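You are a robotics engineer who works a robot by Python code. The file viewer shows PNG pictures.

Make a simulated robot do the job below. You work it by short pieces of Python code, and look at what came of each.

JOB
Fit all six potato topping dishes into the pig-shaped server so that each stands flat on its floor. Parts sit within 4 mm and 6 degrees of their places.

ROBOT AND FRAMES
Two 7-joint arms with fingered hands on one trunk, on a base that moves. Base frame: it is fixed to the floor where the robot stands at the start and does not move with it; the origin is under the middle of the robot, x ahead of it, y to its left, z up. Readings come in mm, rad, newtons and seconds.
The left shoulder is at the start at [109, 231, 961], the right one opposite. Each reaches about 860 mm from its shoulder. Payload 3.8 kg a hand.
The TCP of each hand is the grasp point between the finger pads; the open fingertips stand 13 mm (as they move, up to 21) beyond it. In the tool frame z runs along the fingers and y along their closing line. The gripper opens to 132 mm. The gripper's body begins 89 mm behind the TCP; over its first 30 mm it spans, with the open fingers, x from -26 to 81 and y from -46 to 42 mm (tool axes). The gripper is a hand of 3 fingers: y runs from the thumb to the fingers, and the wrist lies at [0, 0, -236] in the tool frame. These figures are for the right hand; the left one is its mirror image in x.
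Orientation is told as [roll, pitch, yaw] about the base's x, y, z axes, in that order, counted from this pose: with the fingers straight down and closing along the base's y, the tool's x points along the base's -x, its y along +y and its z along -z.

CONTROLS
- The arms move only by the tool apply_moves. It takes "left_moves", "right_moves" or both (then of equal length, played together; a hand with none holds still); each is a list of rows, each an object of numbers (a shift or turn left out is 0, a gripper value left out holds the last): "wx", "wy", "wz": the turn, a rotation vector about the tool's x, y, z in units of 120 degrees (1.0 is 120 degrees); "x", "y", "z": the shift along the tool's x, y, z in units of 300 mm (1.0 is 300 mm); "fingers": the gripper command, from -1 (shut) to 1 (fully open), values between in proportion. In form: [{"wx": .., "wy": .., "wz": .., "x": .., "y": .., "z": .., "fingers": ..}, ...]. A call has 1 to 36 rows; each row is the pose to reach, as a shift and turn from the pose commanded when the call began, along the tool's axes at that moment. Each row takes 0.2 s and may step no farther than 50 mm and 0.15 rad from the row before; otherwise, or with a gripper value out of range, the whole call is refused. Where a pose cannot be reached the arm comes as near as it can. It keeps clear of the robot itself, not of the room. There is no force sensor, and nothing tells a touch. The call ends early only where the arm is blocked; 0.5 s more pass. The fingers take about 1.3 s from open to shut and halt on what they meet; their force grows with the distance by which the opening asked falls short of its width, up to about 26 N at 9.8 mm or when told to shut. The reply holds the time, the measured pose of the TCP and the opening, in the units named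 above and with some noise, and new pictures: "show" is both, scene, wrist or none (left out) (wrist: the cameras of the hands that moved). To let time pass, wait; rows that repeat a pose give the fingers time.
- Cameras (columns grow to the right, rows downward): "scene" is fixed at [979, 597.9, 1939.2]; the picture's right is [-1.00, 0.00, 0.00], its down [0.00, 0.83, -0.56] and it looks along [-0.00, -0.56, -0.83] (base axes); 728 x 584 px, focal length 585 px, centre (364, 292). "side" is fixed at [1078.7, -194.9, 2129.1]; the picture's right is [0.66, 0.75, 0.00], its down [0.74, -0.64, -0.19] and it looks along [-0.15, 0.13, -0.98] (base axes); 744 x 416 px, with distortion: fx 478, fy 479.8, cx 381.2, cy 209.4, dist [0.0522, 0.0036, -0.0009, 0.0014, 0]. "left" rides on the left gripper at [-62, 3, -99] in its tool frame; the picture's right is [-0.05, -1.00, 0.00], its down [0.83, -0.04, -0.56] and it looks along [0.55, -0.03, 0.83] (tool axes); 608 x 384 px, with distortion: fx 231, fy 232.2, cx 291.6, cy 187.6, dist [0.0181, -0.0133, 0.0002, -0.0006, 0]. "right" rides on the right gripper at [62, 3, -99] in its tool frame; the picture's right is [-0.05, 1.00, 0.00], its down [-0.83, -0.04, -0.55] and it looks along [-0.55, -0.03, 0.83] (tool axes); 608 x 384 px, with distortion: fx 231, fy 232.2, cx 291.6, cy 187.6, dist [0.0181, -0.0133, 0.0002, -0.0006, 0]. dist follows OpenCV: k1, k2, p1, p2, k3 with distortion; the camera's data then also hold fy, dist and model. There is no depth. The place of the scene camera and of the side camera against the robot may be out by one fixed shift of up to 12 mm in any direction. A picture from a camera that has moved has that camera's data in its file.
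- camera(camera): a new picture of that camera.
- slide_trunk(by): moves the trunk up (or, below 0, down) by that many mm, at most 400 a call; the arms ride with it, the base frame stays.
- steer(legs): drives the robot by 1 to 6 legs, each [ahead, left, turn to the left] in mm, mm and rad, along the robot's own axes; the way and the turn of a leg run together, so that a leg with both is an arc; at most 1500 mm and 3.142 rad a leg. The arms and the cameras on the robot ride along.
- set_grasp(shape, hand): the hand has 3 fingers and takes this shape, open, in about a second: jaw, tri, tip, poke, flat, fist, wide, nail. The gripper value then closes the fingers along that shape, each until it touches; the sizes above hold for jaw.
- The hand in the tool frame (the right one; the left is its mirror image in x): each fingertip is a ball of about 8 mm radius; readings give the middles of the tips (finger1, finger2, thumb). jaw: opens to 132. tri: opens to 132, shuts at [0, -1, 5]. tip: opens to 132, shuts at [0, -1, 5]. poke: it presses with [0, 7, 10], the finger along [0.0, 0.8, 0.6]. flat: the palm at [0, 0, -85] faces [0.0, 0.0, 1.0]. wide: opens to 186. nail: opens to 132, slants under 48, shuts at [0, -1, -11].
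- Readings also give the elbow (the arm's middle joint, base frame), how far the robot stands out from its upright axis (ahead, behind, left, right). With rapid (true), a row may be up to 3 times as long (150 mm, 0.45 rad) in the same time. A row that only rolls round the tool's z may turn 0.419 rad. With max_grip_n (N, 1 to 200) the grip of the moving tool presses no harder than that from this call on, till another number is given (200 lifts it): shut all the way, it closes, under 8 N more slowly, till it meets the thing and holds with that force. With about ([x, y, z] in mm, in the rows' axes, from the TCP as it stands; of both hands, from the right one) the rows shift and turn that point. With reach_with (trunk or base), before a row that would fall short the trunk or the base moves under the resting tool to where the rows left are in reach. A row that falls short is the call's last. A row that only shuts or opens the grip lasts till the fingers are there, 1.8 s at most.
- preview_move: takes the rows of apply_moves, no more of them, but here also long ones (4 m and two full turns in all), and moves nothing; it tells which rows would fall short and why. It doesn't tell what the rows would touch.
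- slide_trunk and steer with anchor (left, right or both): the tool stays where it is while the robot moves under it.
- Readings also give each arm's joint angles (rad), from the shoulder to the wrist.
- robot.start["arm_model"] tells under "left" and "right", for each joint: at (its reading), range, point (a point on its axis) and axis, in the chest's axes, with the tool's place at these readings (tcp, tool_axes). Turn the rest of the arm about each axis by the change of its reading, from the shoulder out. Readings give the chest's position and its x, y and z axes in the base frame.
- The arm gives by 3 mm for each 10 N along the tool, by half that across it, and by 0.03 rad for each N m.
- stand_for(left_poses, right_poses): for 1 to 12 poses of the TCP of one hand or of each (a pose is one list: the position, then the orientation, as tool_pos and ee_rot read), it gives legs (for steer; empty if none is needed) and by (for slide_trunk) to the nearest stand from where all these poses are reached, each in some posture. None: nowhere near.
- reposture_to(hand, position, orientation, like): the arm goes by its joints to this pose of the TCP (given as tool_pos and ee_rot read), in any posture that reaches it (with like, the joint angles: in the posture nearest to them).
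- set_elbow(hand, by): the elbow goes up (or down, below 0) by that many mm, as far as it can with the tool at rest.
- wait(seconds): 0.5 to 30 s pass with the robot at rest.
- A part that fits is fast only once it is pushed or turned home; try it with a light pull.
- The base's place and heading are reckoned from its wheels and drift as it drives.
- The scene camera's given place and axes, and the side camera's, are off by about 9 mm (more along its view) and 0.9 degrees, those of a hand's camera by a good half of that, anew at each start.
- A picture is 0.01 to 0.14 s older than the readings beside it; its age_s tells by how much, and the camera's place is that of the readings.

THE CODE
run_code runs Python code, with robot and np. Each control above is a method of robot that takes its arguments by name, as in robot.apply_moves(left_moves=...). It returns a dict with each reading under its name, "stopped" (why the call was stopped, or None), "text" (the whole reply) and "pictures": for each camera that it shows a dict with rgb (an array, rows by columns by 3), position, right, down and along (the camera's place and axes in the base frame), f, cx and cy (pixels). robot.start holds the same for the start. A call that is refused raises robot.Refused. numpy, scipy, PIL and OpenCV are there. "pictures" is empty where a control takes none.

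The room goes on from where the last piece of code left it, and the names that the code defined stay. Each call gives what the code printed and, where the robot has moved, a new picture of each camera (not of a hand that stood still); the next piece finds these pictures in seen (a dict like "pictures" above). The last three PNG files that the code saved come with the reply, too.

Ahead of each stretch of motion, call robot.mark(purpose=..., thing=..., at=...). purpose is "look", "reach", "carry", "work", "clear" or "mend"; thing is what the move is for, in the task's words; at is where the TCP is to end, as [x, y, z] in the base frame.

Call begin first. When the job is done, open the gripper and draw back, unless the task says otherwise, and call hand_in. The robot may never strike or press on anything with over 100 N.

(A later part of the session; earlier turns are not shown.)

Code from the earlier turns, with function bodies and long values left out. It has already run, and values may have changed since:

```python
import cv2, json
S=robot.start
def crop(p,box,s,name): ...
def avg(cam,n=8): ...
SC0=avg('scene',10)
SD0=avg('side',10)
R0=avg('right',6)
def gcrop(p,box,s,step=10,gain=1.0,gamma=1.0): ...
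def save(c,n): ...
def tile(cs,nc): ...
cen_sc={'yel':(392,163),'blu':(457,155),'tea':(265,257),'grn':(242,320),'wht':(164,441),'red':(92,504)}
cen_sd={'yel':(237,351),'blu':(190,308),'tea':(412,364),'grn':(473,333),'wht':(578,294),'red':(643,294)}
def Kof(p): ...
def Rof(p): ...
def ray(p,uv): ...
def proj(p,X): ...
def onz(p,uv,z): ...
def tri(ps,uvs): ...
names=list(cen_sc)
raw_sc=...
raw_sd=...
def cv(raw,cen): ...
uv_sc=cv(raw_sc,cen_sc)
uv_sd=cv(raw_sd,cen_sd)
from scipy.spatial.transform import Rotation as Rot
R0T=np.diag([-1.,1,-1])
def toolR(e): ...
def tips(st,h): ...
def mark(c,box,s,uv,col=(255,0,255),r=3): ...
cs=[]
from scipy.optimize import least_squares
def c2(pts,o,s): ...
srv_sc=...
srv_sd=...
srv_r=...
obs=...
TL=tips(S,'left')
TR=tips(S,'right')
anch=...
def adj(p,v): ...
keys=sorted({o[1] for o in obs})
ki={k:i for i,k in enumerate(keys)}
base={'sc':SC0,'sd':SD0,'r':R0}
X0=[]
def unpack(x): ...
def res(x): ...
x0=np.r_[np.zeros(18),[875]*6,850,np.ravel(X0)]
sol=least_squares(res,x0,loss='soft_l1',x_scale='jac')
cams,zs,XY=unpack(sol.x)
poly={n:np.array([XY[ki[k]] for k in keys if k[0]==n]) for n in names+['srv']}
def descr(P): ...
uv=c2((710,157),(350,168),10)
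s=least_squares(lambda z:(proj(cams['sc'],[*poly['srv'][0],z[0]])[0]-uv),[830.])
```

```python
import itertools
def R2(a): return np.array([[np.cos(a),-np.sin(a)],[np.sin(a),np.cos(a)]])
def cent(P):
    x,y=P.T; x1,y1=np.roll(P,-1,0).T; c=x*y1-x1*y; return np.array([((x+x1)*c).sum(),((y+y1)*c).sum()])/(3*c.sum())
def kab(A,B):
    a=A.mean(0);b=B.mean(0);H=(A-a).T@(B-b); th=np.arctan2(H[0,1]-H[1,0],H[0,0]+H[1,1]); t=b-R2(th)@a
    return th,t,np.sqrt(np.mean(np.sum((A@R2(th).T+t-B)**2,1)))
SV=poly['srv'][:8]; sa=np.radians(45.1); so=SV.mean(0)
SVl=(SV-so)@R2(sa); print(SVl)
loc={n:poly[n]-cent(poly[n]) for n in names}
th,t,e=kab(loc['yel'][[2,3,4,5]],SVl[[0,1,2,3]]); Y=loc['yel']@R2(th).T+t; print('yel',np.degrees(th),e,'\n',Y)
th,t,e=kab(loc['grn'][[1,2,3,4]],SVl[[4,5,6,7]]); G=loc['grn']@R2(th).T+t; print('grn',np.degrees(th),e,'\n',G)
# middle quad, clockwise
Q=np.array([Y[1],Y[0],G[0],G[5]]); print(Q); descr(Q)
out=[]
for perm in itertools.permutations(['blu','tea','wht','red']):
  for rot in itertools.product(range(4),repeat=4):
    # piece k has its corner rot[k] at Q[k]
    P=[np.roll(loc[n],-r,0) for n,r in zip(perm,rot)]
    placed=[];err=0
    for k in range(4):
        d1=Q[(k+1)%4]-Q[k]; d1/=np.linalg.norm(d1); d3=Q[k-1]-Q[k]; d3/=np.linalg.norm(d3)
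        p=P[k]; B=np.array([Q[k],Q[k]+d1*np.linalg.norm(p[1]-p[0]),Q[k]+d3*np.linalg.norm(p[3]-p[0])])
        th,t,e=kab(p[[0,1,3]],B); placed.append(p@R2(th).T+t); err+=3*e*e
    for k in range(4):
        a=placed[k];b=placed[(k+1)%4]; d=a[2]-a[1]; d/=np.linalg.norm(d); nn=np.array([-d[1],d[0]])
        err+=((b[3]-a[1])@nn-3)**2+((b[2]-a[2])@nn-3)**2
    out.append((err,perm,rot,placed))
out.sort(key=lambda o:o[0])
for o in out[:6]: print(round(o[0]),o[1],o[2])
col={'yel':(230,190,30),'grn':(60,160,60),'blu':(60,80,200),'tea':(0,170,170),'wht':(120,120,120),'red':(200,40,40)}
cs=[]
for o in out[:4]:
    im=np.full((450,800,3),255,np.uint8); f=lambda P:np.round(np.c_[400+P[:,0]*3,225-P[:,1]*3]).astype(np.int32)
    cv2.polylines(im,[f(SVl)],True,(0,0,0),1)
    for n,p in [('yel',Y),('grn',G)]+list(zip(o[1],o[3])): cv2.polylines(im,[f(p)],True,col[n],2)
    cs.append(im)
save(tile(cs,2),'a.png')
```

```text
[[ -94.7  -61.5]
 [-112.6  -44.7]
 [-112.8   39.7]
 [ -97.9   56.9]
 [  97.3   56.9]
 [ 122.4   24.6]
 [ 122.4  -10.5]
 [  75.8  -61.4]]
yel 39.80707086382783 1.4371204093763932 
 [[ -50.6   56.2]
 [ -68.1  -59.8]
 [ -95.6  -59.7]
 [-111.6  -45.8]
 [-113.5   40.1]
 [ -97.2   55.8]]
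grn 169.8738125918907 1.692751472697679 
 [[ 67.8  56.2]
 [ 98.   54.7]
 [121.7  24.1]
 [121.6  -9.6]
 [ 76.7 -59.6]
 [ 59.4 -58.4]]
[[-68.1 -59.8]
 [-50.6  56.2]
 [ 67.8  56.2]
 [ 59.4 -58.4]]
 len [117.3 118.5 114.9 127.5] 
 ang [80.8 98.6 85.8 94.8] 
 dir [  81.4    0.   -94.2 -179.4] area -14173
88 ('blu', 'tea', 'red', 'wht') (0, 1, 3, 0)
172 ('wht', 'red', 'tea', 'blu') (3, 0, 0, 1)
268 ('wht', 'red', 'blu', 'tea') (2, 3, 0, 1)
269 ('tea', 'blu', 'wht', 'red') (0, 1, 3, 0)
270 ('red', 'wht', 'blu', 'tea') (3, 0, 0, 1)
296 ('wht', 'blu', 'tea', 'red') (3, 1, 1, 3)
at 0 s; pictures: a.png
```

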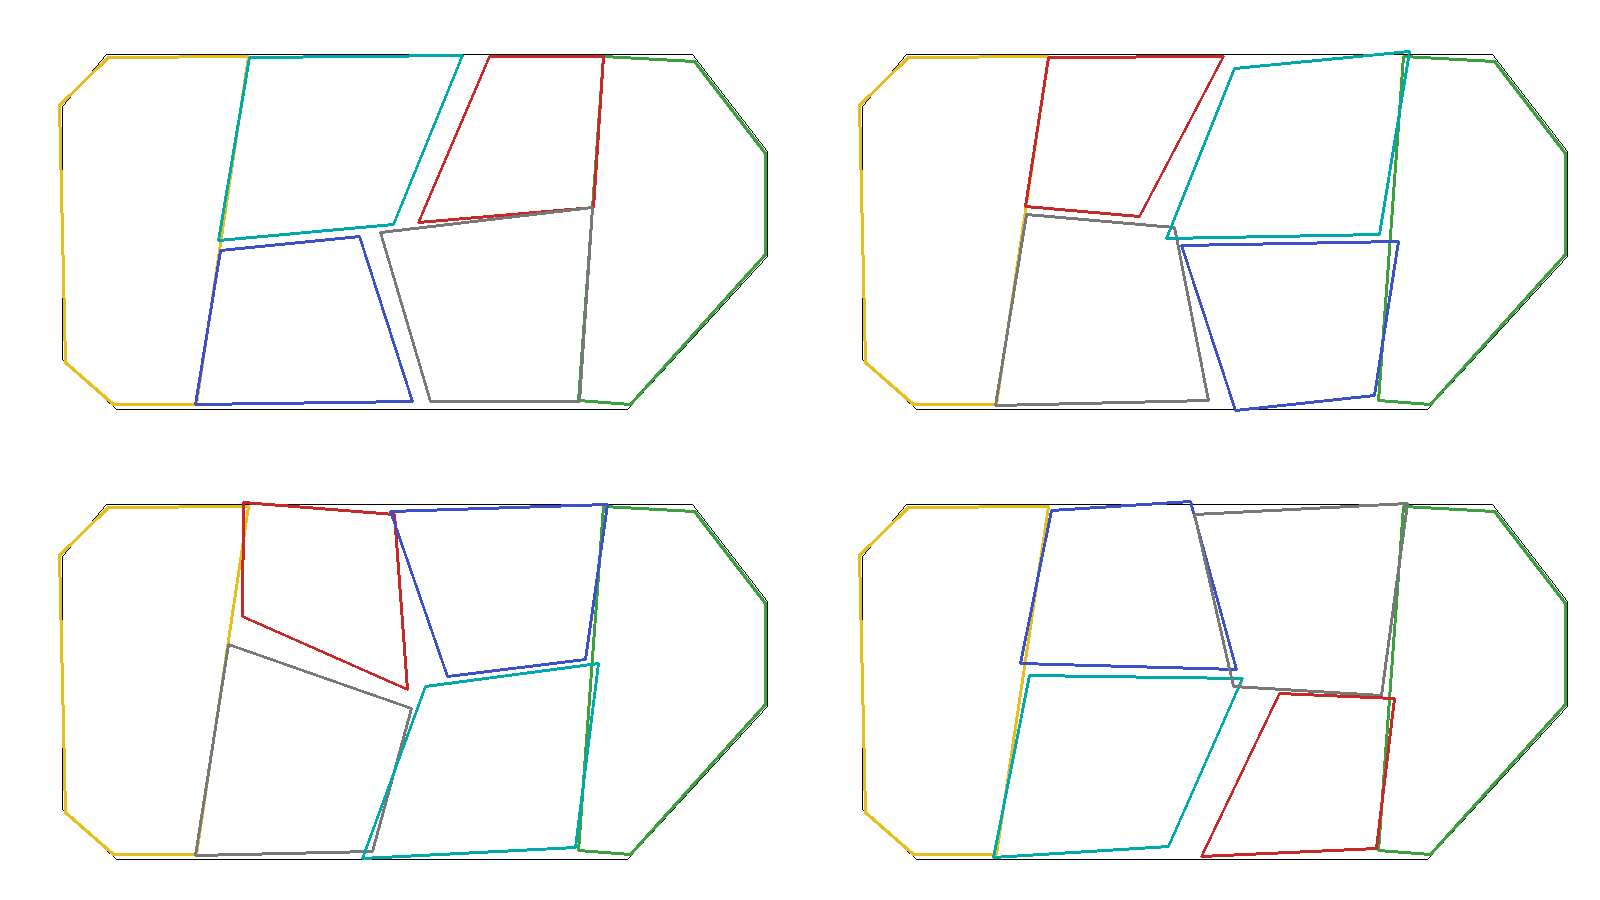

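```python
SOL=out[0]
sc,sd=cams['sc'],cams['sd']
ZT=862.5
E=onz(sd,[(0,190),(325,229),(683,273)],ZT); print(E)
E2=onz(sc,[(57,582),(443,281),(640,128)],ZT); print(E2)
d=E[2]-E[0]; ba=np.arctan2(d[1],d[0]); print(np.degrees(ba))
# bench frame: a = into the bench, b = along it to the left
HB=ba-np.pi/2
def toB(P): P=np.atleast_2d(P); return P[:,:2]@R2(HB)
print('edge',toB(E),toB(E2))
for n in names: print(n,toB(cent(poly[n])))
print('srv',toB(so))
def ortho(p,z,ar,br,mm=2):
    a=np.arange(ar[1],ar[0],-mm); b=np.arange(br[1],br[0],-mm); Bm,Am=np.meshgrid(b,a)
    W=np.c_[Am.ravel(),Bm.ravel()]@R2(HB).T; uv=proj(p,np.c_[W,np.full(len(W),z)]).astype(np.float32)
    im=cv2.remap(p['rgb'],uv[:,0].reshape(Am.shape),uv[:,1].reshape(Am.shape),cv2.INTER_CUBIC)
    for v in range(int(br[0]//100*100),int(br[1]),100):
        X=int((br[1]-v)/mm); cv2.line(im,(X,0),(X,10),(255,255,0),1); cv2.putText(im,str(v),(X-14,22),0,0.4,(255,255,0),1)
    for v in range(int(ar[0]//100*100),int(ar[1]),100):
        Yy=int((ar[1]-v)/mm); cv2.line(im,(0,Yy),(10,Yy),(255,255,0),1); cv2.putText(im,str(v),(12,Yy+4),0,0.4,(255,255,0),1)
    return im
save(ortho(sd,ZT,(500,1300),(-500,1500),1.4),'a.png')
save(ortho(sd,0,(-500,1200),(-700,1700),2),'b.png')
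save(ortho(sc,0,(-500,1400),(-700,1700),2),'c.png')
```

```text
[[ 182.6 -747.7  862.5]
 [ 825.6 -175.1  862.5]
 [1518.1  441.2  862.5]]
[[1519.3  440.   862.5]
 [ 822.9 -168.7  862.5]
 [ 243.8 -672.8  862.5]]
41.674416413863526
edge [[ 679.9 -360.8]
 [ 679.8  500.3]
 [ 679.9 1427.3]] [[ 681.5 1427.4]
 [ 673.1  502.5]
 [ 664.7 -265.3]]
yel [[1007.3  336.4]]
blu [[921.2 196. ]]
tea [[989.1 763.6]]
grn [[890.  899.2]]
wht [[ 766.7 1163.3]]
red [[ 748.6 1320.7]]
srv [[854.5 416. ]]
at 0 s; pictures: a.png, b.png, c.png
```

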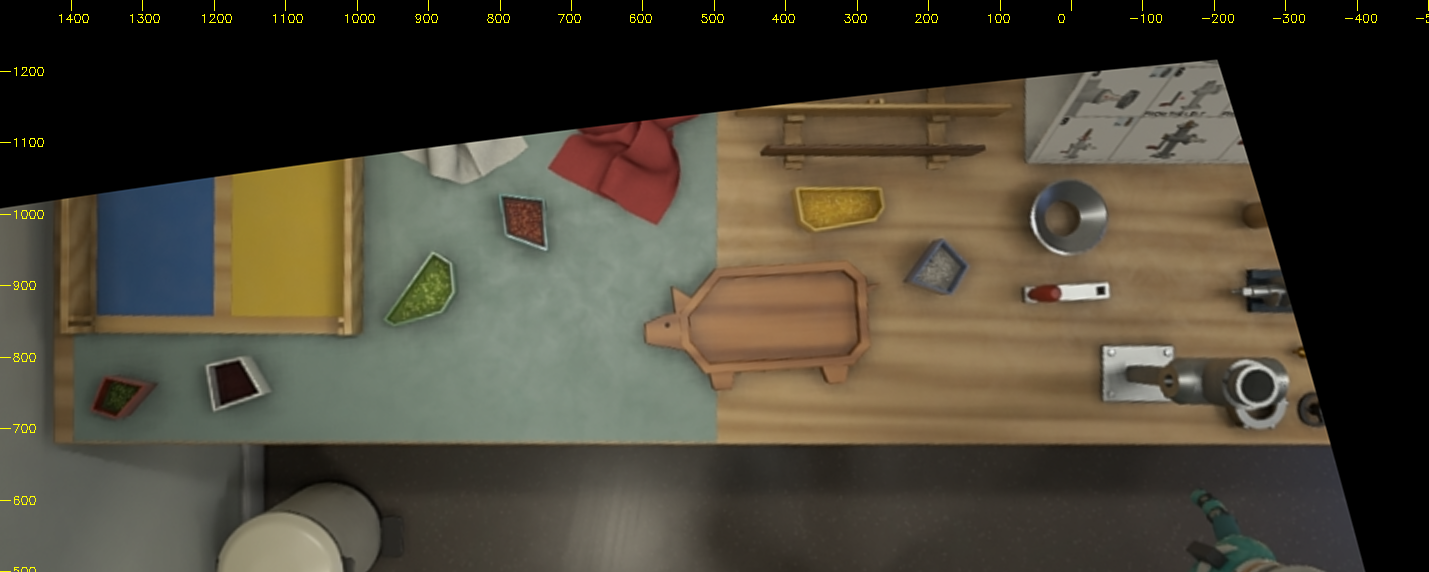

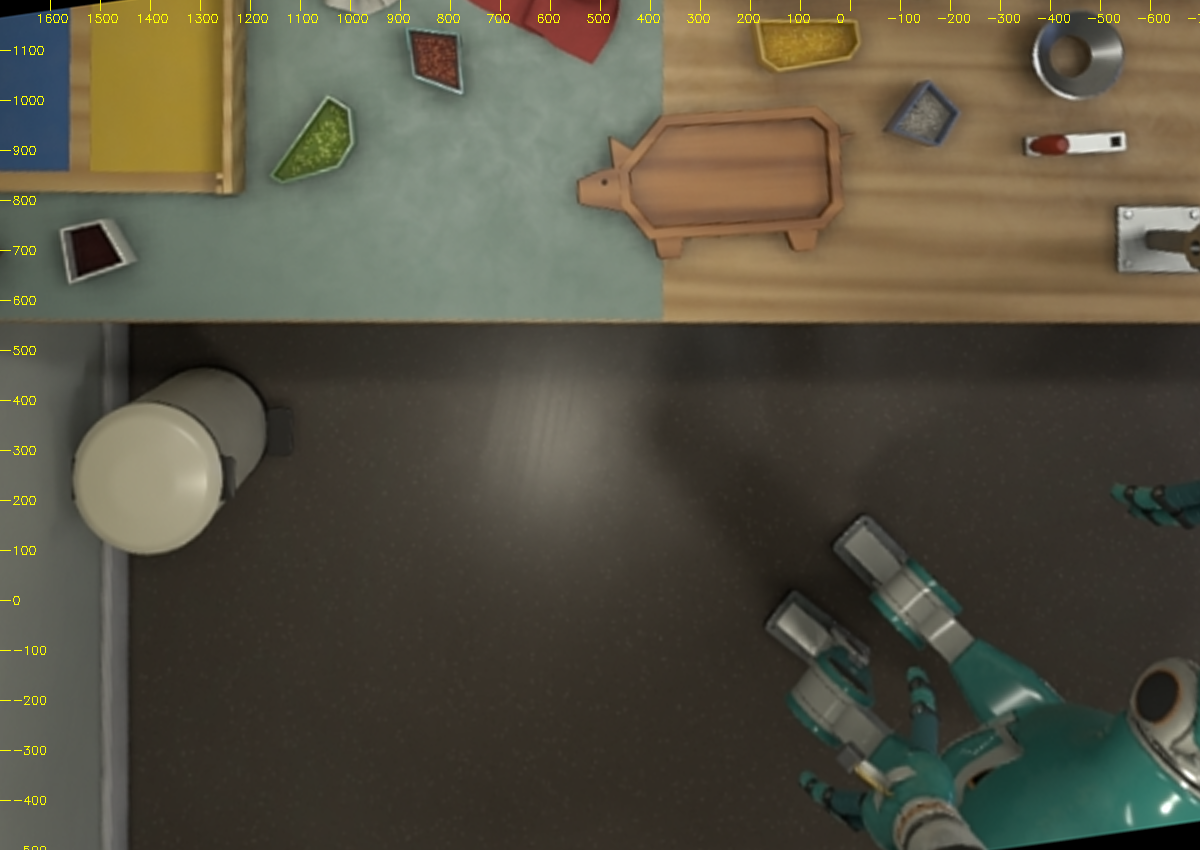

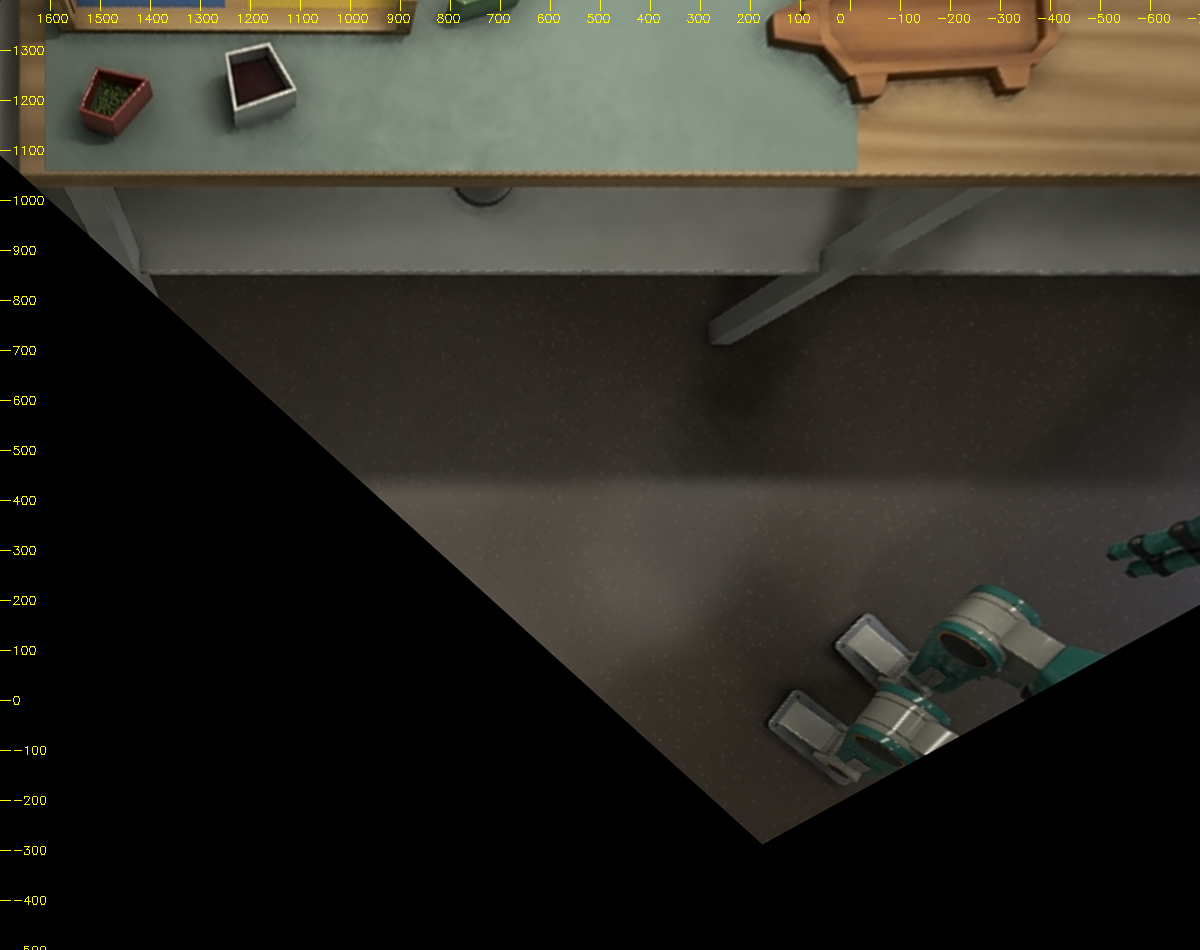

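```python
def toW(ab): return np.array(ab,float)@R2(HB).T
place_l={'yel':Y,'grn':G}
for n,p,r in zip(SOL[1],SOL[3],SOL[2]): place_l[n]=np.roll(p,r,0)
place={n:place_l[n]@R2(sa).T+so for n in names}
wall={'yel':3,'grn':3,'blu':3,'tea':1,'red':2,'wht':0}
def wrap(a): return (a+np.pi)%(2*np.pi)-np.pi
def wallpose(P,i):
    a,b=P[i],P[(i+1)%len(P)]; d=(b-a)/np.linalg.norm(b-a); nrm=np.array([-d[1],d[0]])
    return (a+b)/2-1.5*nrm, wrap(np.arctan2(nrm[1],nrm[0])-np.pi/2)
GP={}
for n in names:
    g,yg=wallpose(poly[n],wall[n]); q,yq=wallpose(place[n],wall[n]); GP[n]=(g,yg,q,yq)
    print(n,toB(g),round(np.degrees(wrap(yg-HB))),toB(q),round(np.degrees(wrap(yq-HB))))
def poses(ns): return [[*GP[n][k],897.,0,0,float(GP[n][k+1])] for n in ns for k in (0,2)]
for L,Rr in [(['red','wht','grn'],['blu','yel','tea']),(['red','wht','grn','tea'],['blu','yel'])]:
    r=robot.stand_for(left_poses=[list(map(float,p)) for p in poses(L)],right_poses=[list(map(float,p)) for p in poses(Rr)]); print(r['text'] if r else r)
```

```text
yel [[982. 328.]] 100 [[864.  305.3]] -175
blu [[933.9 215.6]] -37 [[914.2 387.4]] -86
tea [[982.2 736.4]] -176 [[800.7 398. ]] 94
grn [[854.6 909.1]] 107 [[882.2 515.9]] -39
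wht [[ 796.  1172.8]] -77 [[909.4 454.2]] -86
red [[ 725.4 1335.8]] 73 [[797.  461.4]] 93
legs: [[825.0, 75.0, 0.0], [0.0, 0.0, -1.047]]
by: 100.0
legs: [[825.0, 75.0, 0.0], [0.0, 0.0, -1.047]]
by: 100.0
at 0 s; pictures: scene, side
```

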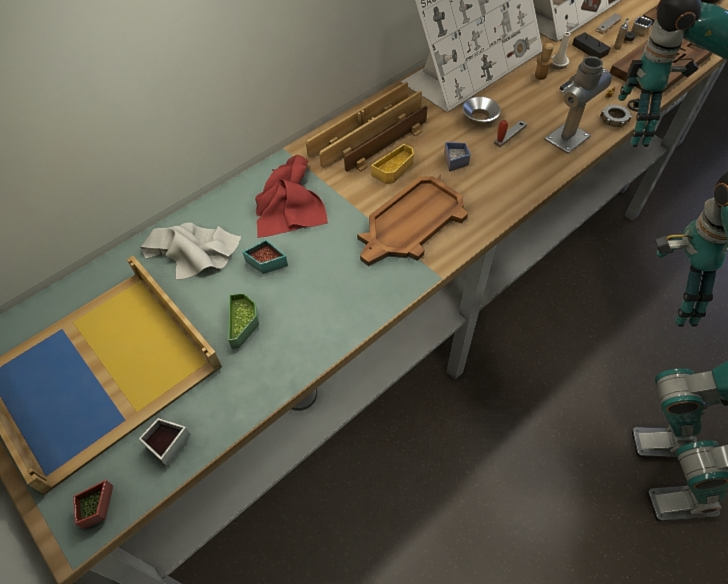

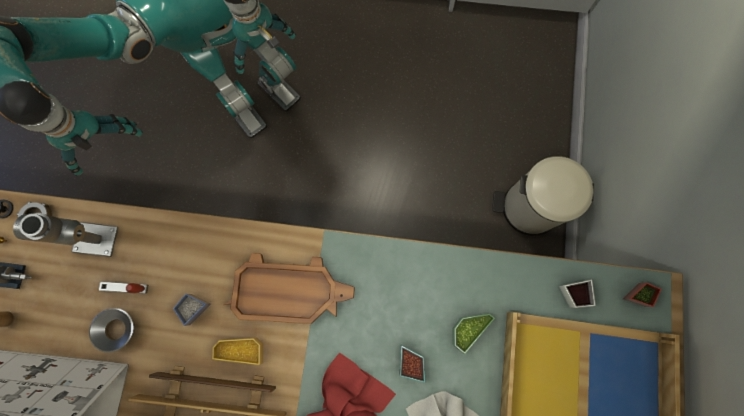

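```python
AM=S['arm_model']
def rodr(ax,a):
    K=np.array([[0,-ax[2],ax[1]],[ax[2],0,-ax[0]],[-ax[1],ax[0],0]]); return np.eye(3)+np.sin(a)*K+(1-np.cos(a))*K@K
MD={h:dict(at=np.array(AM[h]['at']),rg=np.array(AM[h]['range']),pt=np.array(AM[h]['point']),ax=np.array([np.array(a)/np.linalg.norm(a) for a in AM[h]['axis']]),tcp=np.array(AM[h]['tcp']),R=np.array(AM[h]['tool_axes']).T) for h in AM}
def fk(h,q,jac=False):
    m=MD[h]; R=np.eye(3); t=np.zeros(3); ps=[];axs=[]
    for i in range(7):
        ps.append(R@m['pt'][i]+t); axs.append(R@m['ax'][i])
        Ri=rodr(m['ax'][i],q[i]-m['at'][i]); t=t+R@(m['pt'][i]-Ri@m['pt'][i]); R=R@Ri
    p=R@m['tcp']+t; Rt=R@m['R']; ps=np.array(ps); axs=np.array(axs)
    if jac: return p,Rt,np.r_[np.cross(axs,p-ps).T/300,axs.T],ps
    return p,Rt,ps
Cp=np.array(S['chest position']); CR=np.array(S['chest axes']).T
for h in AM:
    p,R,ps=fk(h,S[h+'_joint angles']); print(Cp+CR@p,(CR@R).round(2).tolist(),Cp+CR@ps[3],Cp+CR@ps[5])
def ik(h,p,R,q0,it=60,pull=0.1):
    m=MD[h]; q=np.array(q0,float); mid=m['rg'].mean(1); hw=np.diff(m['rg'])[:,0]/2
    for i in range(it):
        pp,Rt,J,ps=fk(h,q,True); e=np.r_[(p-pp)/300,cv2.Rodrigues(R@Rt.T)[0].ravel()]
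        Ji=J.T@np.linalg.inv(J@J.T+1e-3*np.eye(6)); dq=Ji@e
        if i<it-10: dq+=(np.eye(7)-Ji@J)@(-pull*3*((q-mid)/hw)**5)
        dq*=min(1,0.4/(np.abs(dq).max()+1e-9)); q=np.clip(q+dq,m['rg'][:,0],m['rg'][:,1])
    pp,Rt,ps=fk(h,q); err=np.linalg.norm(p-pp)+300*np.linalg.norm(cv2.Rodrigues(R@Rt.T)[0])
    return q,err,np.minimum(q-m['rg'][:,0],m['rg'][:,1]-q).min(),ps
def Rz(a): return rodr([0,0,1.],a)
def chest(stand,cx,cz,bow):
    xy=toW(stand[:2]); Rh=Rz(HB+np.radians(stand[2])); return np.r_[xy,0]+Rh@np.array([cx,0,cz]),Rh@rodr([0,1.,0],np.radians(bow))
def test(stand,ch,z=900):
    cp,cr=chest(stand,*ch); o=[]
    for h,ns in (('left',['red','wht','grn','tea']),('right',['tea','blu','yel'])):
        for n in ns:
            for k in (0,2):
                p=cr.T@(np.r_[GP[n][k],z]-cp); R=cr.T@Rz(GP[n][k+1])@R0T
                best=None
                for q7 in (-2,0,2):
                    q0=np.array([1.8,1.2,-1.0,1.2,0.0,1.2,q7]) if h=='left' else np.array([1.8,1.2,1.0,1.2,0.0,1.2,q7])*[0.2,1,1,1,1,1,1]
                    q0=np.array(S[h+'_joint angles']); q0[6]=q7
                    r=ik(h,p,R,q0,40)
                    if best is None or (r[1]>3,-r[2])<(best[1]>3,-best[2]): best=r
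                o.append((h[0],n,k,best))
    return o
for ch in [(60,1046,25),(40,1130,13),(0,1188,0)]:
    print(ch)
    for h,n,k,b in test((450,660,0),ch): print('  ',h,n,k,np.array2string(b[0],precision=2),round(b[1]),round(b[2],2))
```

```text
[ 438.8   -8.1 1065.7] [[-1.0, 0.0, -0.0], [0.0, 1.0, 0.0], [0.0, 0.0, -1.0]] [ 363.6  244.3 1161. ] [ 439.    -8.4 1302. ]
[ 419.8 -423.1 1102.9] [[-1.0, 0.0, 0.0], [0.0, 1.0, -0.0], [-0.0, -0.0, -1.0]] [ 159.4 -420.4 1191.8] [ 419.6 -422.9 1339.2]
(60, 1046, 25)
   l red 0 [ 1.51  2.38 -1.49  1.58 -1.08  1.35 -0.78] 0 0.19
   l red 2 [ 2.42  0.18 -1.41  1.47 -1.21  1.44  1.84] 0 0.55
   l wht 0 [ 1.76  2.28 -1.39  2.04 -1.24  1.45 -2.75] 0 0.25
   l wht 2 [ 2.37  0.12 -1.46  1.03 -1.22  1.52 -1.68] 0 0.49
   l grn 0 [ 2.    1.6  -1.3   2.3  -1.27  1.53  1.43] 0 0.22
   l grn 2 [ 2.35  0.35 -1.47  1.45 -1.22  1.46 -0.68] 0 0.55
   l tea 0 [ 2.39  0.92 -1.77  1.67 -1.13  1.33  2.78] 0 0.22
   l tea 2 [ 2.47 -0.03 -1.42  1.12 -1.18  1.48  1.72] 0 0.37
   r tea 0 [-0.75  2.57  1.46  1.5  -1.12  1.33 -0.33] 442 0.0
   r tea 2 [ 0.02  2.18  0.63  2.37 -1.08  1.28  0.97] 0 0.15
   r blu 0 [-0.04  2.28  0.25  1.65 -0.94  1.24  2.43] 0 0.29
   r blu 2 [-0.46  2.34  0.96  1.92 -1.09  1.3  -2.41] 0 0.22
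   r yel 0 [-0.51  2.42  0.86  1.58 -1.01  1.29  0.32] 0 0.14
   r yel 2 [ 0.17  2.1   0.33  2.08 -1.13  1.35 -0.98] 0 0.43
(40, 1130, 13)
   l red 0 [ 1.26  2.18 -1.65  1.58 -1.08  1.1  -0.75] 0 0.39
   l red 2 [ 2.16  0.08 -1.58  1.43 -1.24  1.24  1.78] 0 0.48
   l wht 0 [ 1.38  2.08 -1.49  2.02 -1.33  1.17 -2.71] 0 0.3
   l wht 2 [ 2.05 -0.01 -1.55  0.95 -1.26  1.39 -1.75] 0 0.39
   l grn 0 [ 1.65  1.45 -1.44  2.25 -1.5   1.34  1.44] 0 0.26
   l grn 2 [ 2.03  0.24 -1.56  1.39 -1.32  1.32 -0.72] 0 0.64
   l tea 0 [ 2.09  0.76 -1.9   1.59 -1.16  1.12  2.73] 0 0.27
   l tea 2 [ 2.18 -0.14 -1.56  1.07 -1.19  1.31  1.66] 0 0.26
   r tea 0 [-1.07  2.57  1.4   1.57 -1.23  1.17 -0.28] 513 0.0
   r tea 2 [-0.62  2.37  0.71  2.32 -1.3   0.95  1.  ] 0 0.19
   r blu 0 [ 1.19  1.6  -1.02  1.71 -1.46  1.44  2.63] 0 0.38
   r blu 2 [-0.87  2.52  0.9   1.86 -1.14  1.02 -2.44] 0 0.04
   r yel 0 [-0.96  2.57  0.86  1.49 -0.98  1.06  0.27] 16 0.0
   r yel 2 [ 1.07  1.64 -0.87  2.13 -1.49  1.44 -0.87] 0 0.39
(0, 1188, 0)
   l red 0 [ 0.97  1.92 -1.63  1.47 -1.11  1.01 -0.69] 0 0.64
   l red 2 [ 1.8  -0.05 -1.62  1.25 -1.33  1.21  1.65] 0 0.35
   l wht 0 [ 1.01  1.81 -1.42  1.87 -1.42  1.09 -2.66] 0 0.35
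   l wht 2 [ 1.71 -0.25 -1.55  0.53 -1.33  1.38 -2.  ] 0 0.15
   l grn 0 [ 1.35  1.25 -1.53  2.06 -1.61  1.25  1.38] 0 0.45
   l grn 2 [ 1.69  0.08 -1.59  1.16 -1.39  1.28 -0.87] 0 0.48
   l tea 0 [ 1.73  0.57 -1.9   1.34 -1.18  1.08  2.6 ] 0 0.4
   l tea 2 [ 1.82 -0.3  -1.59  0.83 -1.27  1.3   1.5 ] 0 0.1
   r tea 0 [-1.15  2.57  1.2   1.56 -1.16  0.91 -0.36] 612 0.0
   r tea 2 [ 1.08  1.34 -1.24  2.26 -1.7   1.37  1.08] 0 0.26
   r blu 0 [ 1.07  1.36 -1.23  1.5  -1.52  1.34  2.57] 0 0.43
   r blu 2 [ 1.26  1.18 -1.38  1.8  -1.59  1.33 -2.33] 0 0.67
   r yel 0 [ 1.24  1.11 -1.33  1.44 -1.54  1.37  0.4 ] 0 0.64
   r yel 2 [ 1.02  1.43 -1.19  1.95 -1.61  1.33 -0.9 ] 0 0.57
at 0 s; pictures: none, as the robot has not moved
```

```python
robot.mark(purpose="reach",thing="green topping dish",at=[1260,-67,890])
r=robot.slide_trunk(by=160,anchor='both'); print(r['text']); ST=r
```

```text
time_s: 3.7
left_tool_pos: [439.0, -8.4, 1065.9]
left_ee_rot: [0.0, -0.002, -0.001]
left_gripper_width: 131.9
left_shape: jaw
left_fingertips: [[-12.2, 73.4, 4.8], [11.7, 74.1, 4.8], [0.3, -75.4, 4.3]]
left_joint angles: [2.389, 0.761, -1.36, 1.614, -1.105, 1.658, -0.169]
left_elbow: [365.1, 278.9, 1264.1]
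right_tool_pos: [420.0, -423.2, 1102.7]
right_ee_rot: [0.0, -0.001, 0.001]
right_gripper_width: 131.6
right_shape: jaw
right_fingertips: [[12.1, 75.0, 4.6], [-12.5, 73.4, 4.9], [-0.5, -75.1, 3.7]]
right_joint angles: [0.387, 2.367, 0.112, 1.606, -0.801, 1.58, 1.785]
right_elbow: [119.5, -466.5, 1313.6]
trunk travel left (down, up): [-400.0, 82.0]
robot x, y, heading: [-2.2, 0.5, 0.001]
stands out: [527.0, 280.0, 334.0, 539.0]
chest position: [34.1, -0.0, 1098.7]
chest axes: [[0.9138, 0.0, -0.4062], [0.0, 1.0, 0.0], [0.4062, 0.0, 0.9138]]
at 4 s; pictures: scene, side
```

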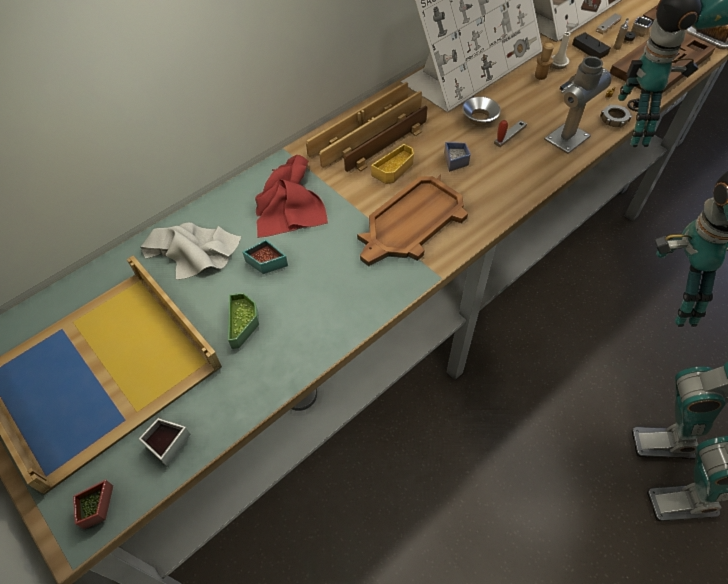

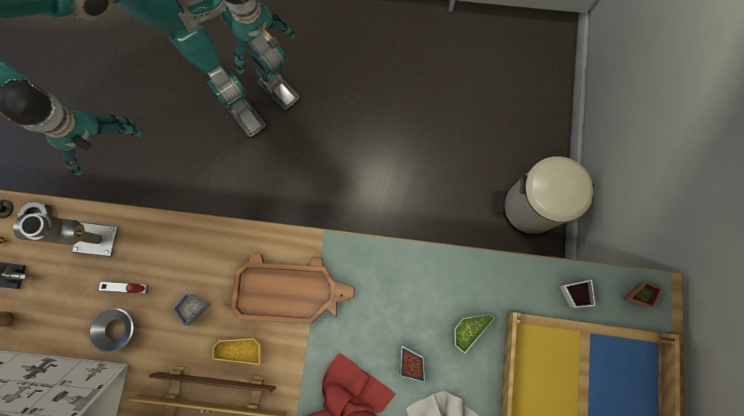

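```python
def edge(P,i):
    a,b=P[i],P[(i+1)%len(P)]; d=(b-a)/np.linalg.norm(b-a); return a,b,d,np.array([-d[1],d[0]])
def hit(P,i,p,d):
    a,b,e,nn=edge(P,i); t=((a-p)@nn)/(d@nn); return p+t*d
def gripof(P,fi,ti,off=0):
    # two fingers on edge fi, thumb on edge ti (None: inside, on the same wall)
    a,b,d,nn=edge(P,fi); m=(a+b)/2+off*d
    o=m-3*nn if ti is None else hit(P,ti,m,-nn)
    return (m+o)/2,wrap(np.arctan2(nn[1],nn[0])-np.pi/2),np.linalg.norm(m-o)
GR={'grn':('left',2,5,0),'wht':('left',0,2,0),'red':('left',2,None,0),'blu':('right',1,3,0),'tea':('left',1,None,0),'yel':('right',5,1,9)}
for n,(h,fi,ti,off) in GR.items():
    g,yg,w=gripof(poly[n],fi,ti,off); q,yq,_=gripof(place[n],fi,ti,off); GP[n]=(g,yg,q,yq)
    print(n,toB(g),round(np.degrees(wrap(yg-HB))),toB(q),round(np.degrees(wrap(yq-HB))),round(w), 'cog',(cent(poly[n])-g)@R2(yg))
def test(stand,ch):
    cp,cr=chest(stand,*ch); o=[]
    for n,(h,*_) in GR.items():
            for k in (0,2):
                p=cr.T@(np.r_[GP[n][k],890]-cp); R=cr.T@Rz(GP[n][k+1])@R0T
                best=None
                for q7 in (-2,0,2):
                    q0=np.array(ST[h+'_joint angles']); q0[6]=q7
                    r=ik(h,p,R,q0,40)
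                    if best is None or (r[1]>3,-r[2])<(best[1]>3,-best[2]): best=r
                o.append((h[0],n,k,best))
    return o
for st in [(450,660,0),(450,620,0),(470,660,-10),(470,640,0)]:
    print(st)
    for h,n,k,b in test(st,(34,1099,24)): print('  ',h,n,k,np.array2string(b[0],precision=2),round(b[1]),round(b[2],2))
```

```text
grn [[892.1 892.1]] 148 [[841.7 508.3]] 3 57 cog [ 5.6 -5. ]
wht [[ 767.6 1166.3]] -77 [[880.4 452.4]] -86 61 cog [ 2.7 -1.5]
red [[ 725.4 1335.8]] 73 [[797.  461.4]] 93 3 cog [ -7.5 -26.7]
blu [[920.3 194.4]] 149 [[889.2 383.9]] 99 54 cog [ 0.1 -1.9]
tea [[982.2 736.4]] -176 [[800.7 398. ]] 94 3 cog [ -8.9 -26.7]
yel [[1028.   335.9]] 9 [[860.2 351.7]] 94 116 cog [-20.4   3.7]
(450, 660, 0)
   l grn 0 [ 1.95  1.41 -1.48  2.09 -1.42  1.39  2.11] 0 0.42
   l grn 2 [ 2.25  0.29 -1.52  1.49 -1.32  1.36  0.13] 0 0.65
   l wht 0 [ 1.61  2.24 -1.48  2.1  -1.3   1.22 -2.72] 0 0.29
   l wht 2 [ 2.25  0.08 -1.51  1.07 -1.3   1.43 -1.65] 0 0.48
   l red 0 [ 1.41  2.25 -1.57  1.57 -1.05  1.16 -0.76] 0 0.31
   l red 2 [ 2.3   0.14 -1.51  1.43 -1.29  1.35  1.78] 0 0.54
   r blu 0 [-0.44  2.24  0.5   1.57 -1.02  1.14 -0.83] 0 0.33
   r blu 2 [-0.55  2.4   0.84  1.95 -1.15  1.1   0.65] 0 0.17
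   l tea 0 [ 2.23  0.85 -1.78  1.58 -1.22  1.26  2.74] 0 0.26
   l tea 2 [ 2.34 -0.08 -1.5   1.06 -1.25  1.4   1.67] 0 0.32
   r yel 0 [-1.15  2.57  1.65  1.19 -1.33  1.46 -3.  ] 475 0.0
   r yel 2 [-0.4   2.28  0.69  2.06 -1.19  1.1   0.72] 0 0.28
(450, 620, 0)
   l grn 0 [ 1.89  1.52 -1.44  2.09 -1.42  1.4   2.  ] 0 0.43
   l grn 2 [ 2.23  0.41 -1.53  1.65 -1.34  1.35  0.16] 0 0.66
   l wht 0 [ 1.64  2.24 -1.54  1.97 -1.28  1.23 -2.85] 0 0.15
   l wht 2 [ 2.23  0.23 -1.51  1.28 -1.31  1.4  -1.58] 0 0.6
   l red 0 [ 1.37  2.18 -1.59  1.37 -0.98  1.19 -0.9 ] 0 0.38
   l red 2 [ 2.28  0.27 -1.51  1.6  -1.32  1.33  1.83] 0 0.67
   r blu 0 [-0.46  2.27  0.56  1.65 -1.05  1.13 -0.71] 0 0.3
   r blu 2 [-0.61  2.48  0.95  1.95 -1.16  1.1   0.76] 0 0.09
   l tea 0 [ 2.19  0.96 -1.74  1.64 -1.27  1.29  2.71] 0 0.29
   l tea 2 [ 2.31  0.07 -1.51  1.3  -1.28  1.37  1.75] 0 0.47
   r yel 0 [-1.15  2.57  1.67  1.23 -1.35  1.46 -3.  ] 469 0.0
   r yel 2 [-0.49  2.36  0.82  2.07 -1.19  1.09  0.84] 0 0.2
(470, 660, -10)
   l grn 0 [ 1.78  1.73 -1.35  2.32 -1.42  1.38  2.18] 0 0.2
   l grn 2 [ 2.22  0.5  -1.53  1.74 -1.35  1.34  0.34] 0 0.66
   l wht 0 [ 1.61  2.57 -1.66  2.18 -1.28  1.15 -2.85] 11 0.0
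   l wht 2 [ 2.21  0.33 -1.52  1.39 -1.32  1.39 -1.41] 0 0.62
   l red 0 [ 1.22  2.47 -1.78  1.6  -0.77  0.98 -1.03] 0 0.09
   l red 2 [ 2.28  0.33 -1.53  1.65 -1.31  1.32  1.99] 0 0.69
   r blu 0 [-0.68  2.45  0.79  1.46 -0.98  1.15 -0.87] 0 0.12
   r blu 2 [-0.71  2.57  1.08  1.85 -1.16  1.14  0.62] 11 0.0
   l tea 0 [ 2.16  1.15 -1.71  1.87 -1.33  1.29  2.93] 0 0.07
   l tea 2 [ 2.3   0.14 -1.53  1.34 -1.27  1.36  1.89] 0 0.54
   r yel 0 [-1.15  2.57  1.72  1.11 -1.34  1.49 -3.  ] 629 0.0
   r yel 2 [-0.61  2.48  0.95  1.96 -1.16  1.1   0.68] 0 0.09
(470, 640, 0)
   l grn 0 [ 1.91  1.5  -1.44  2.17 -1.43  1.39  2.1 ] 0 0.34
   l grn 2 [ 2.25  0.35 -1.52  1.64 -1.33  1.35  0.21] 0 0.66
   l wht 0 [ 1.64  2.3  -1.54  2.09 -1.3   1.22 -2.8 ] 0 0.2
   l wht 2 [ 2.25  0.17 -1.5   1.26 -1.31  1.4  -1.54] 0 0.57
   l red 0 [ 1.37  2.27 -1.6   1.51 -1.    1.14 -0.86] 0 0.3
   l red 2 [ 2.3   0.2  -1.5   1.57 -1.31  1.33  1.87] 0 0.6
   r blu 0 [-0.33  2.19  0.45  1.71 -1.09  1.14 -0.72] 0 0.37
   r blu 2 [-0.54  2.4   0.87  2.04 -1.18  1.09  0.75] 0 0.16
   l tea 0 [ 2.23  0.93 -1.77  1.7  -1.26  1.25  2.79] 0 0.21
   l tea 2 [ 2.33 -0.   -1.49  1.25 -1.27  1.37  1.78] 0 0.4
   r yel 0 [-1.15  2.54  1.64  1.34 -1.35  1.44 -3.  ] 427 0.0
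   r yel 2 [-0.39  2.28  0.71  2.15 -1.22  1.1   0.82] 0 0.29
at 4 s; pictures: none, as the robot has not moved
```

```python
tw=toW((455,650))-np.array([-2.2,0.5]); th=HB-0.001
v=R2(-th/2-0.001)@tw/(np.sin(th/2)/(th/2)); print(tw,v,th)
r=robot.steer(legs=[[float(v[0]),float(v[1]),float(th)]]); print(r['text']); ST=r
```

```text
[790.2  91.8] [704.4 419.3] -0.8444405465258102
time_s: 8.0
left_tool_pos: [1070.6, -261.7, 1066.7]
left_ee_rot: [0.0, 0.002, -0.852]
left_gripper_width: 131.9
left_shape: jaw
left_fingertips: [[-12.2, 73.4, 4.8], [11.7, 74.1, 4.8], [0.3, -75.4, 4.3]]
left_joint angles: [2.391, 0.761, -1.36, 1.613, -1.105, 1.66, -0.169]
left_elbow: [1236.4, -15.3, 1263.8]
right_tool_pos: [745.1, -519.7, 1103.3]
right_ee_rot: [0.0, -0.001, -0.853]
right_gripper_width: 131.6
right_shape: jaw
right_fingertips: [[12.1, 75.0, 4.6], [-12.5, 73.4, 4.9], [-0.5, -75.1, 3.7]]
right_joint angles: [0.387, 2.368, 0.112, 1.606, -0.799, 1.58, 1.785]
right_elbow: [518.4, -327.8, 1315.1]
trunk travel left (down, up): [-399.0, 83.0]
robot x, y, heading: [788.1, 73.2, -0.849]
stands out: [527.0, 280.0, 334.0, 538.0]
chest position: [809.1, 49.5, 1098.8]
chest axes: [[0.6014, -0.6879, -0.4064], [0.7527, 0.6584, -0.0005], [0.2679, -0.3056, 0.9137]]
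cut short: leg 1
at 8 s; pictures: scene, right, left, side
```

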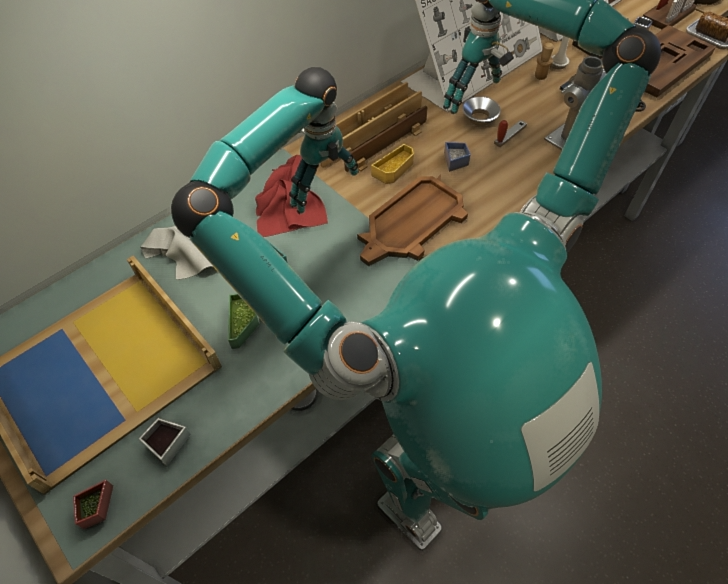

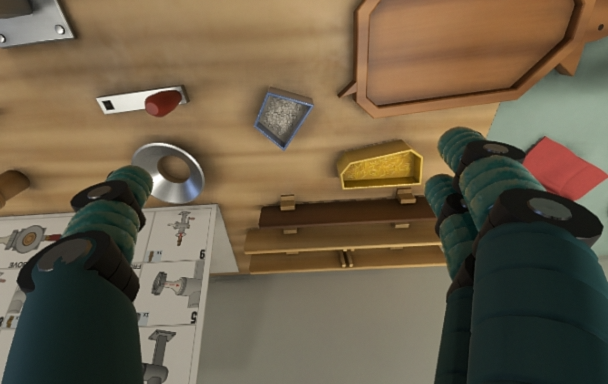

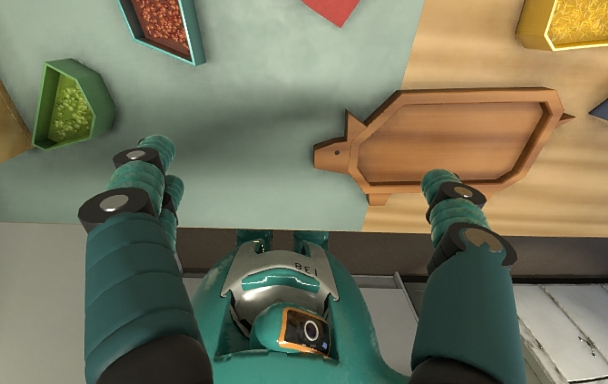

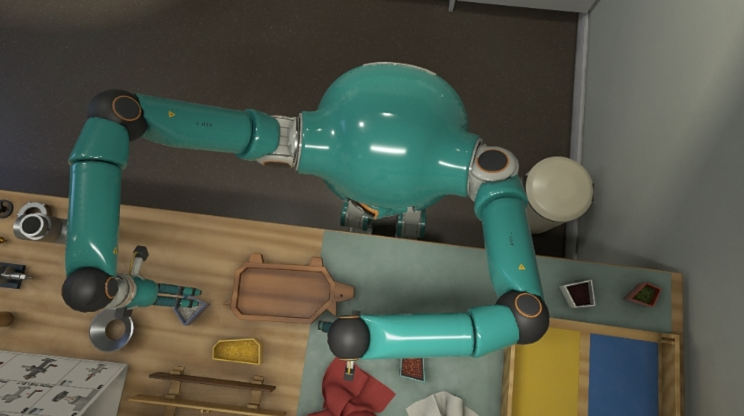

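```python
print(r['stopped'], [k for k in r])
def avg(cam,n=6):
    acc=None; ps=[];Rs=[];rr=[]
    for i in range(n):
        r=robot.camera(camera=cam); p=r['pictures'][cam]; rr.append(r)
        acc=p['rgb'].astype(np.float32) if acc is None else acc+p['rgb']; ps.append(p['position']); Rs.append([p['right'],p['down'],p['along']])
    q=dict(p); q['rgb']=np.clip(acc/n+0.5,0,255).astype(np.uint8); q['f32']=acc/n; q['position']=np.mean(ps,0); q['right'],q['down'],q['along']=np.mean(Rs,0); q['cam']=cam
    q['spread']=np.std(ps,0); q['rr']=rr[-1]
    return q
L1=avg('left',8);R1=avg('right',8);SC1=avg('scene',8);SD1=avg('side',8)
print(L1['spread'],L1['position'],R1['spread'],R1['position']); print(L1['rr'].keys()); print(L1['rr']['text'])
save(gcrop(L1,(300,70,590,215),5,gain=1.1),'a.png')
save(tile([gcrop(L1,(20,0,220,160),4,gain=1.1),gcrop(L1,(450,0,608,130),4,gain=1.1)],2),'b.png')
save(gcrop(R1,(240,0,608,200),4,gain=1.2),'c.png')
```

```text
None ['stopped', 'text', 'time_s', 'left_tool_pos', 'left_ee_rot', 'left_gripper_width', 'left_shape', 'left_fingertips', 'left_joint angles', 'left_elbow', 'right_tool_pos', 'right_ee_rot', 'right_gripper_width', 'right_shape', 'right_fingertips', 'right_joint angles', 'right_elbow', 'trunk travel left (down, up)', 'robot x, y, heading', 'stands out', 'chest position', 'chest axes', 'cut short', 'pictures']
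[0. 0. 0.] [1113.7 -306.1 1165.1] [0. 0. 0.] [ 707.4 -470.9 1200.7]
dict_keys(['stopped', 'text', 'taken', 'pictures'])
taken
at 8 s; pictures: a.png, b.png, c.png
```

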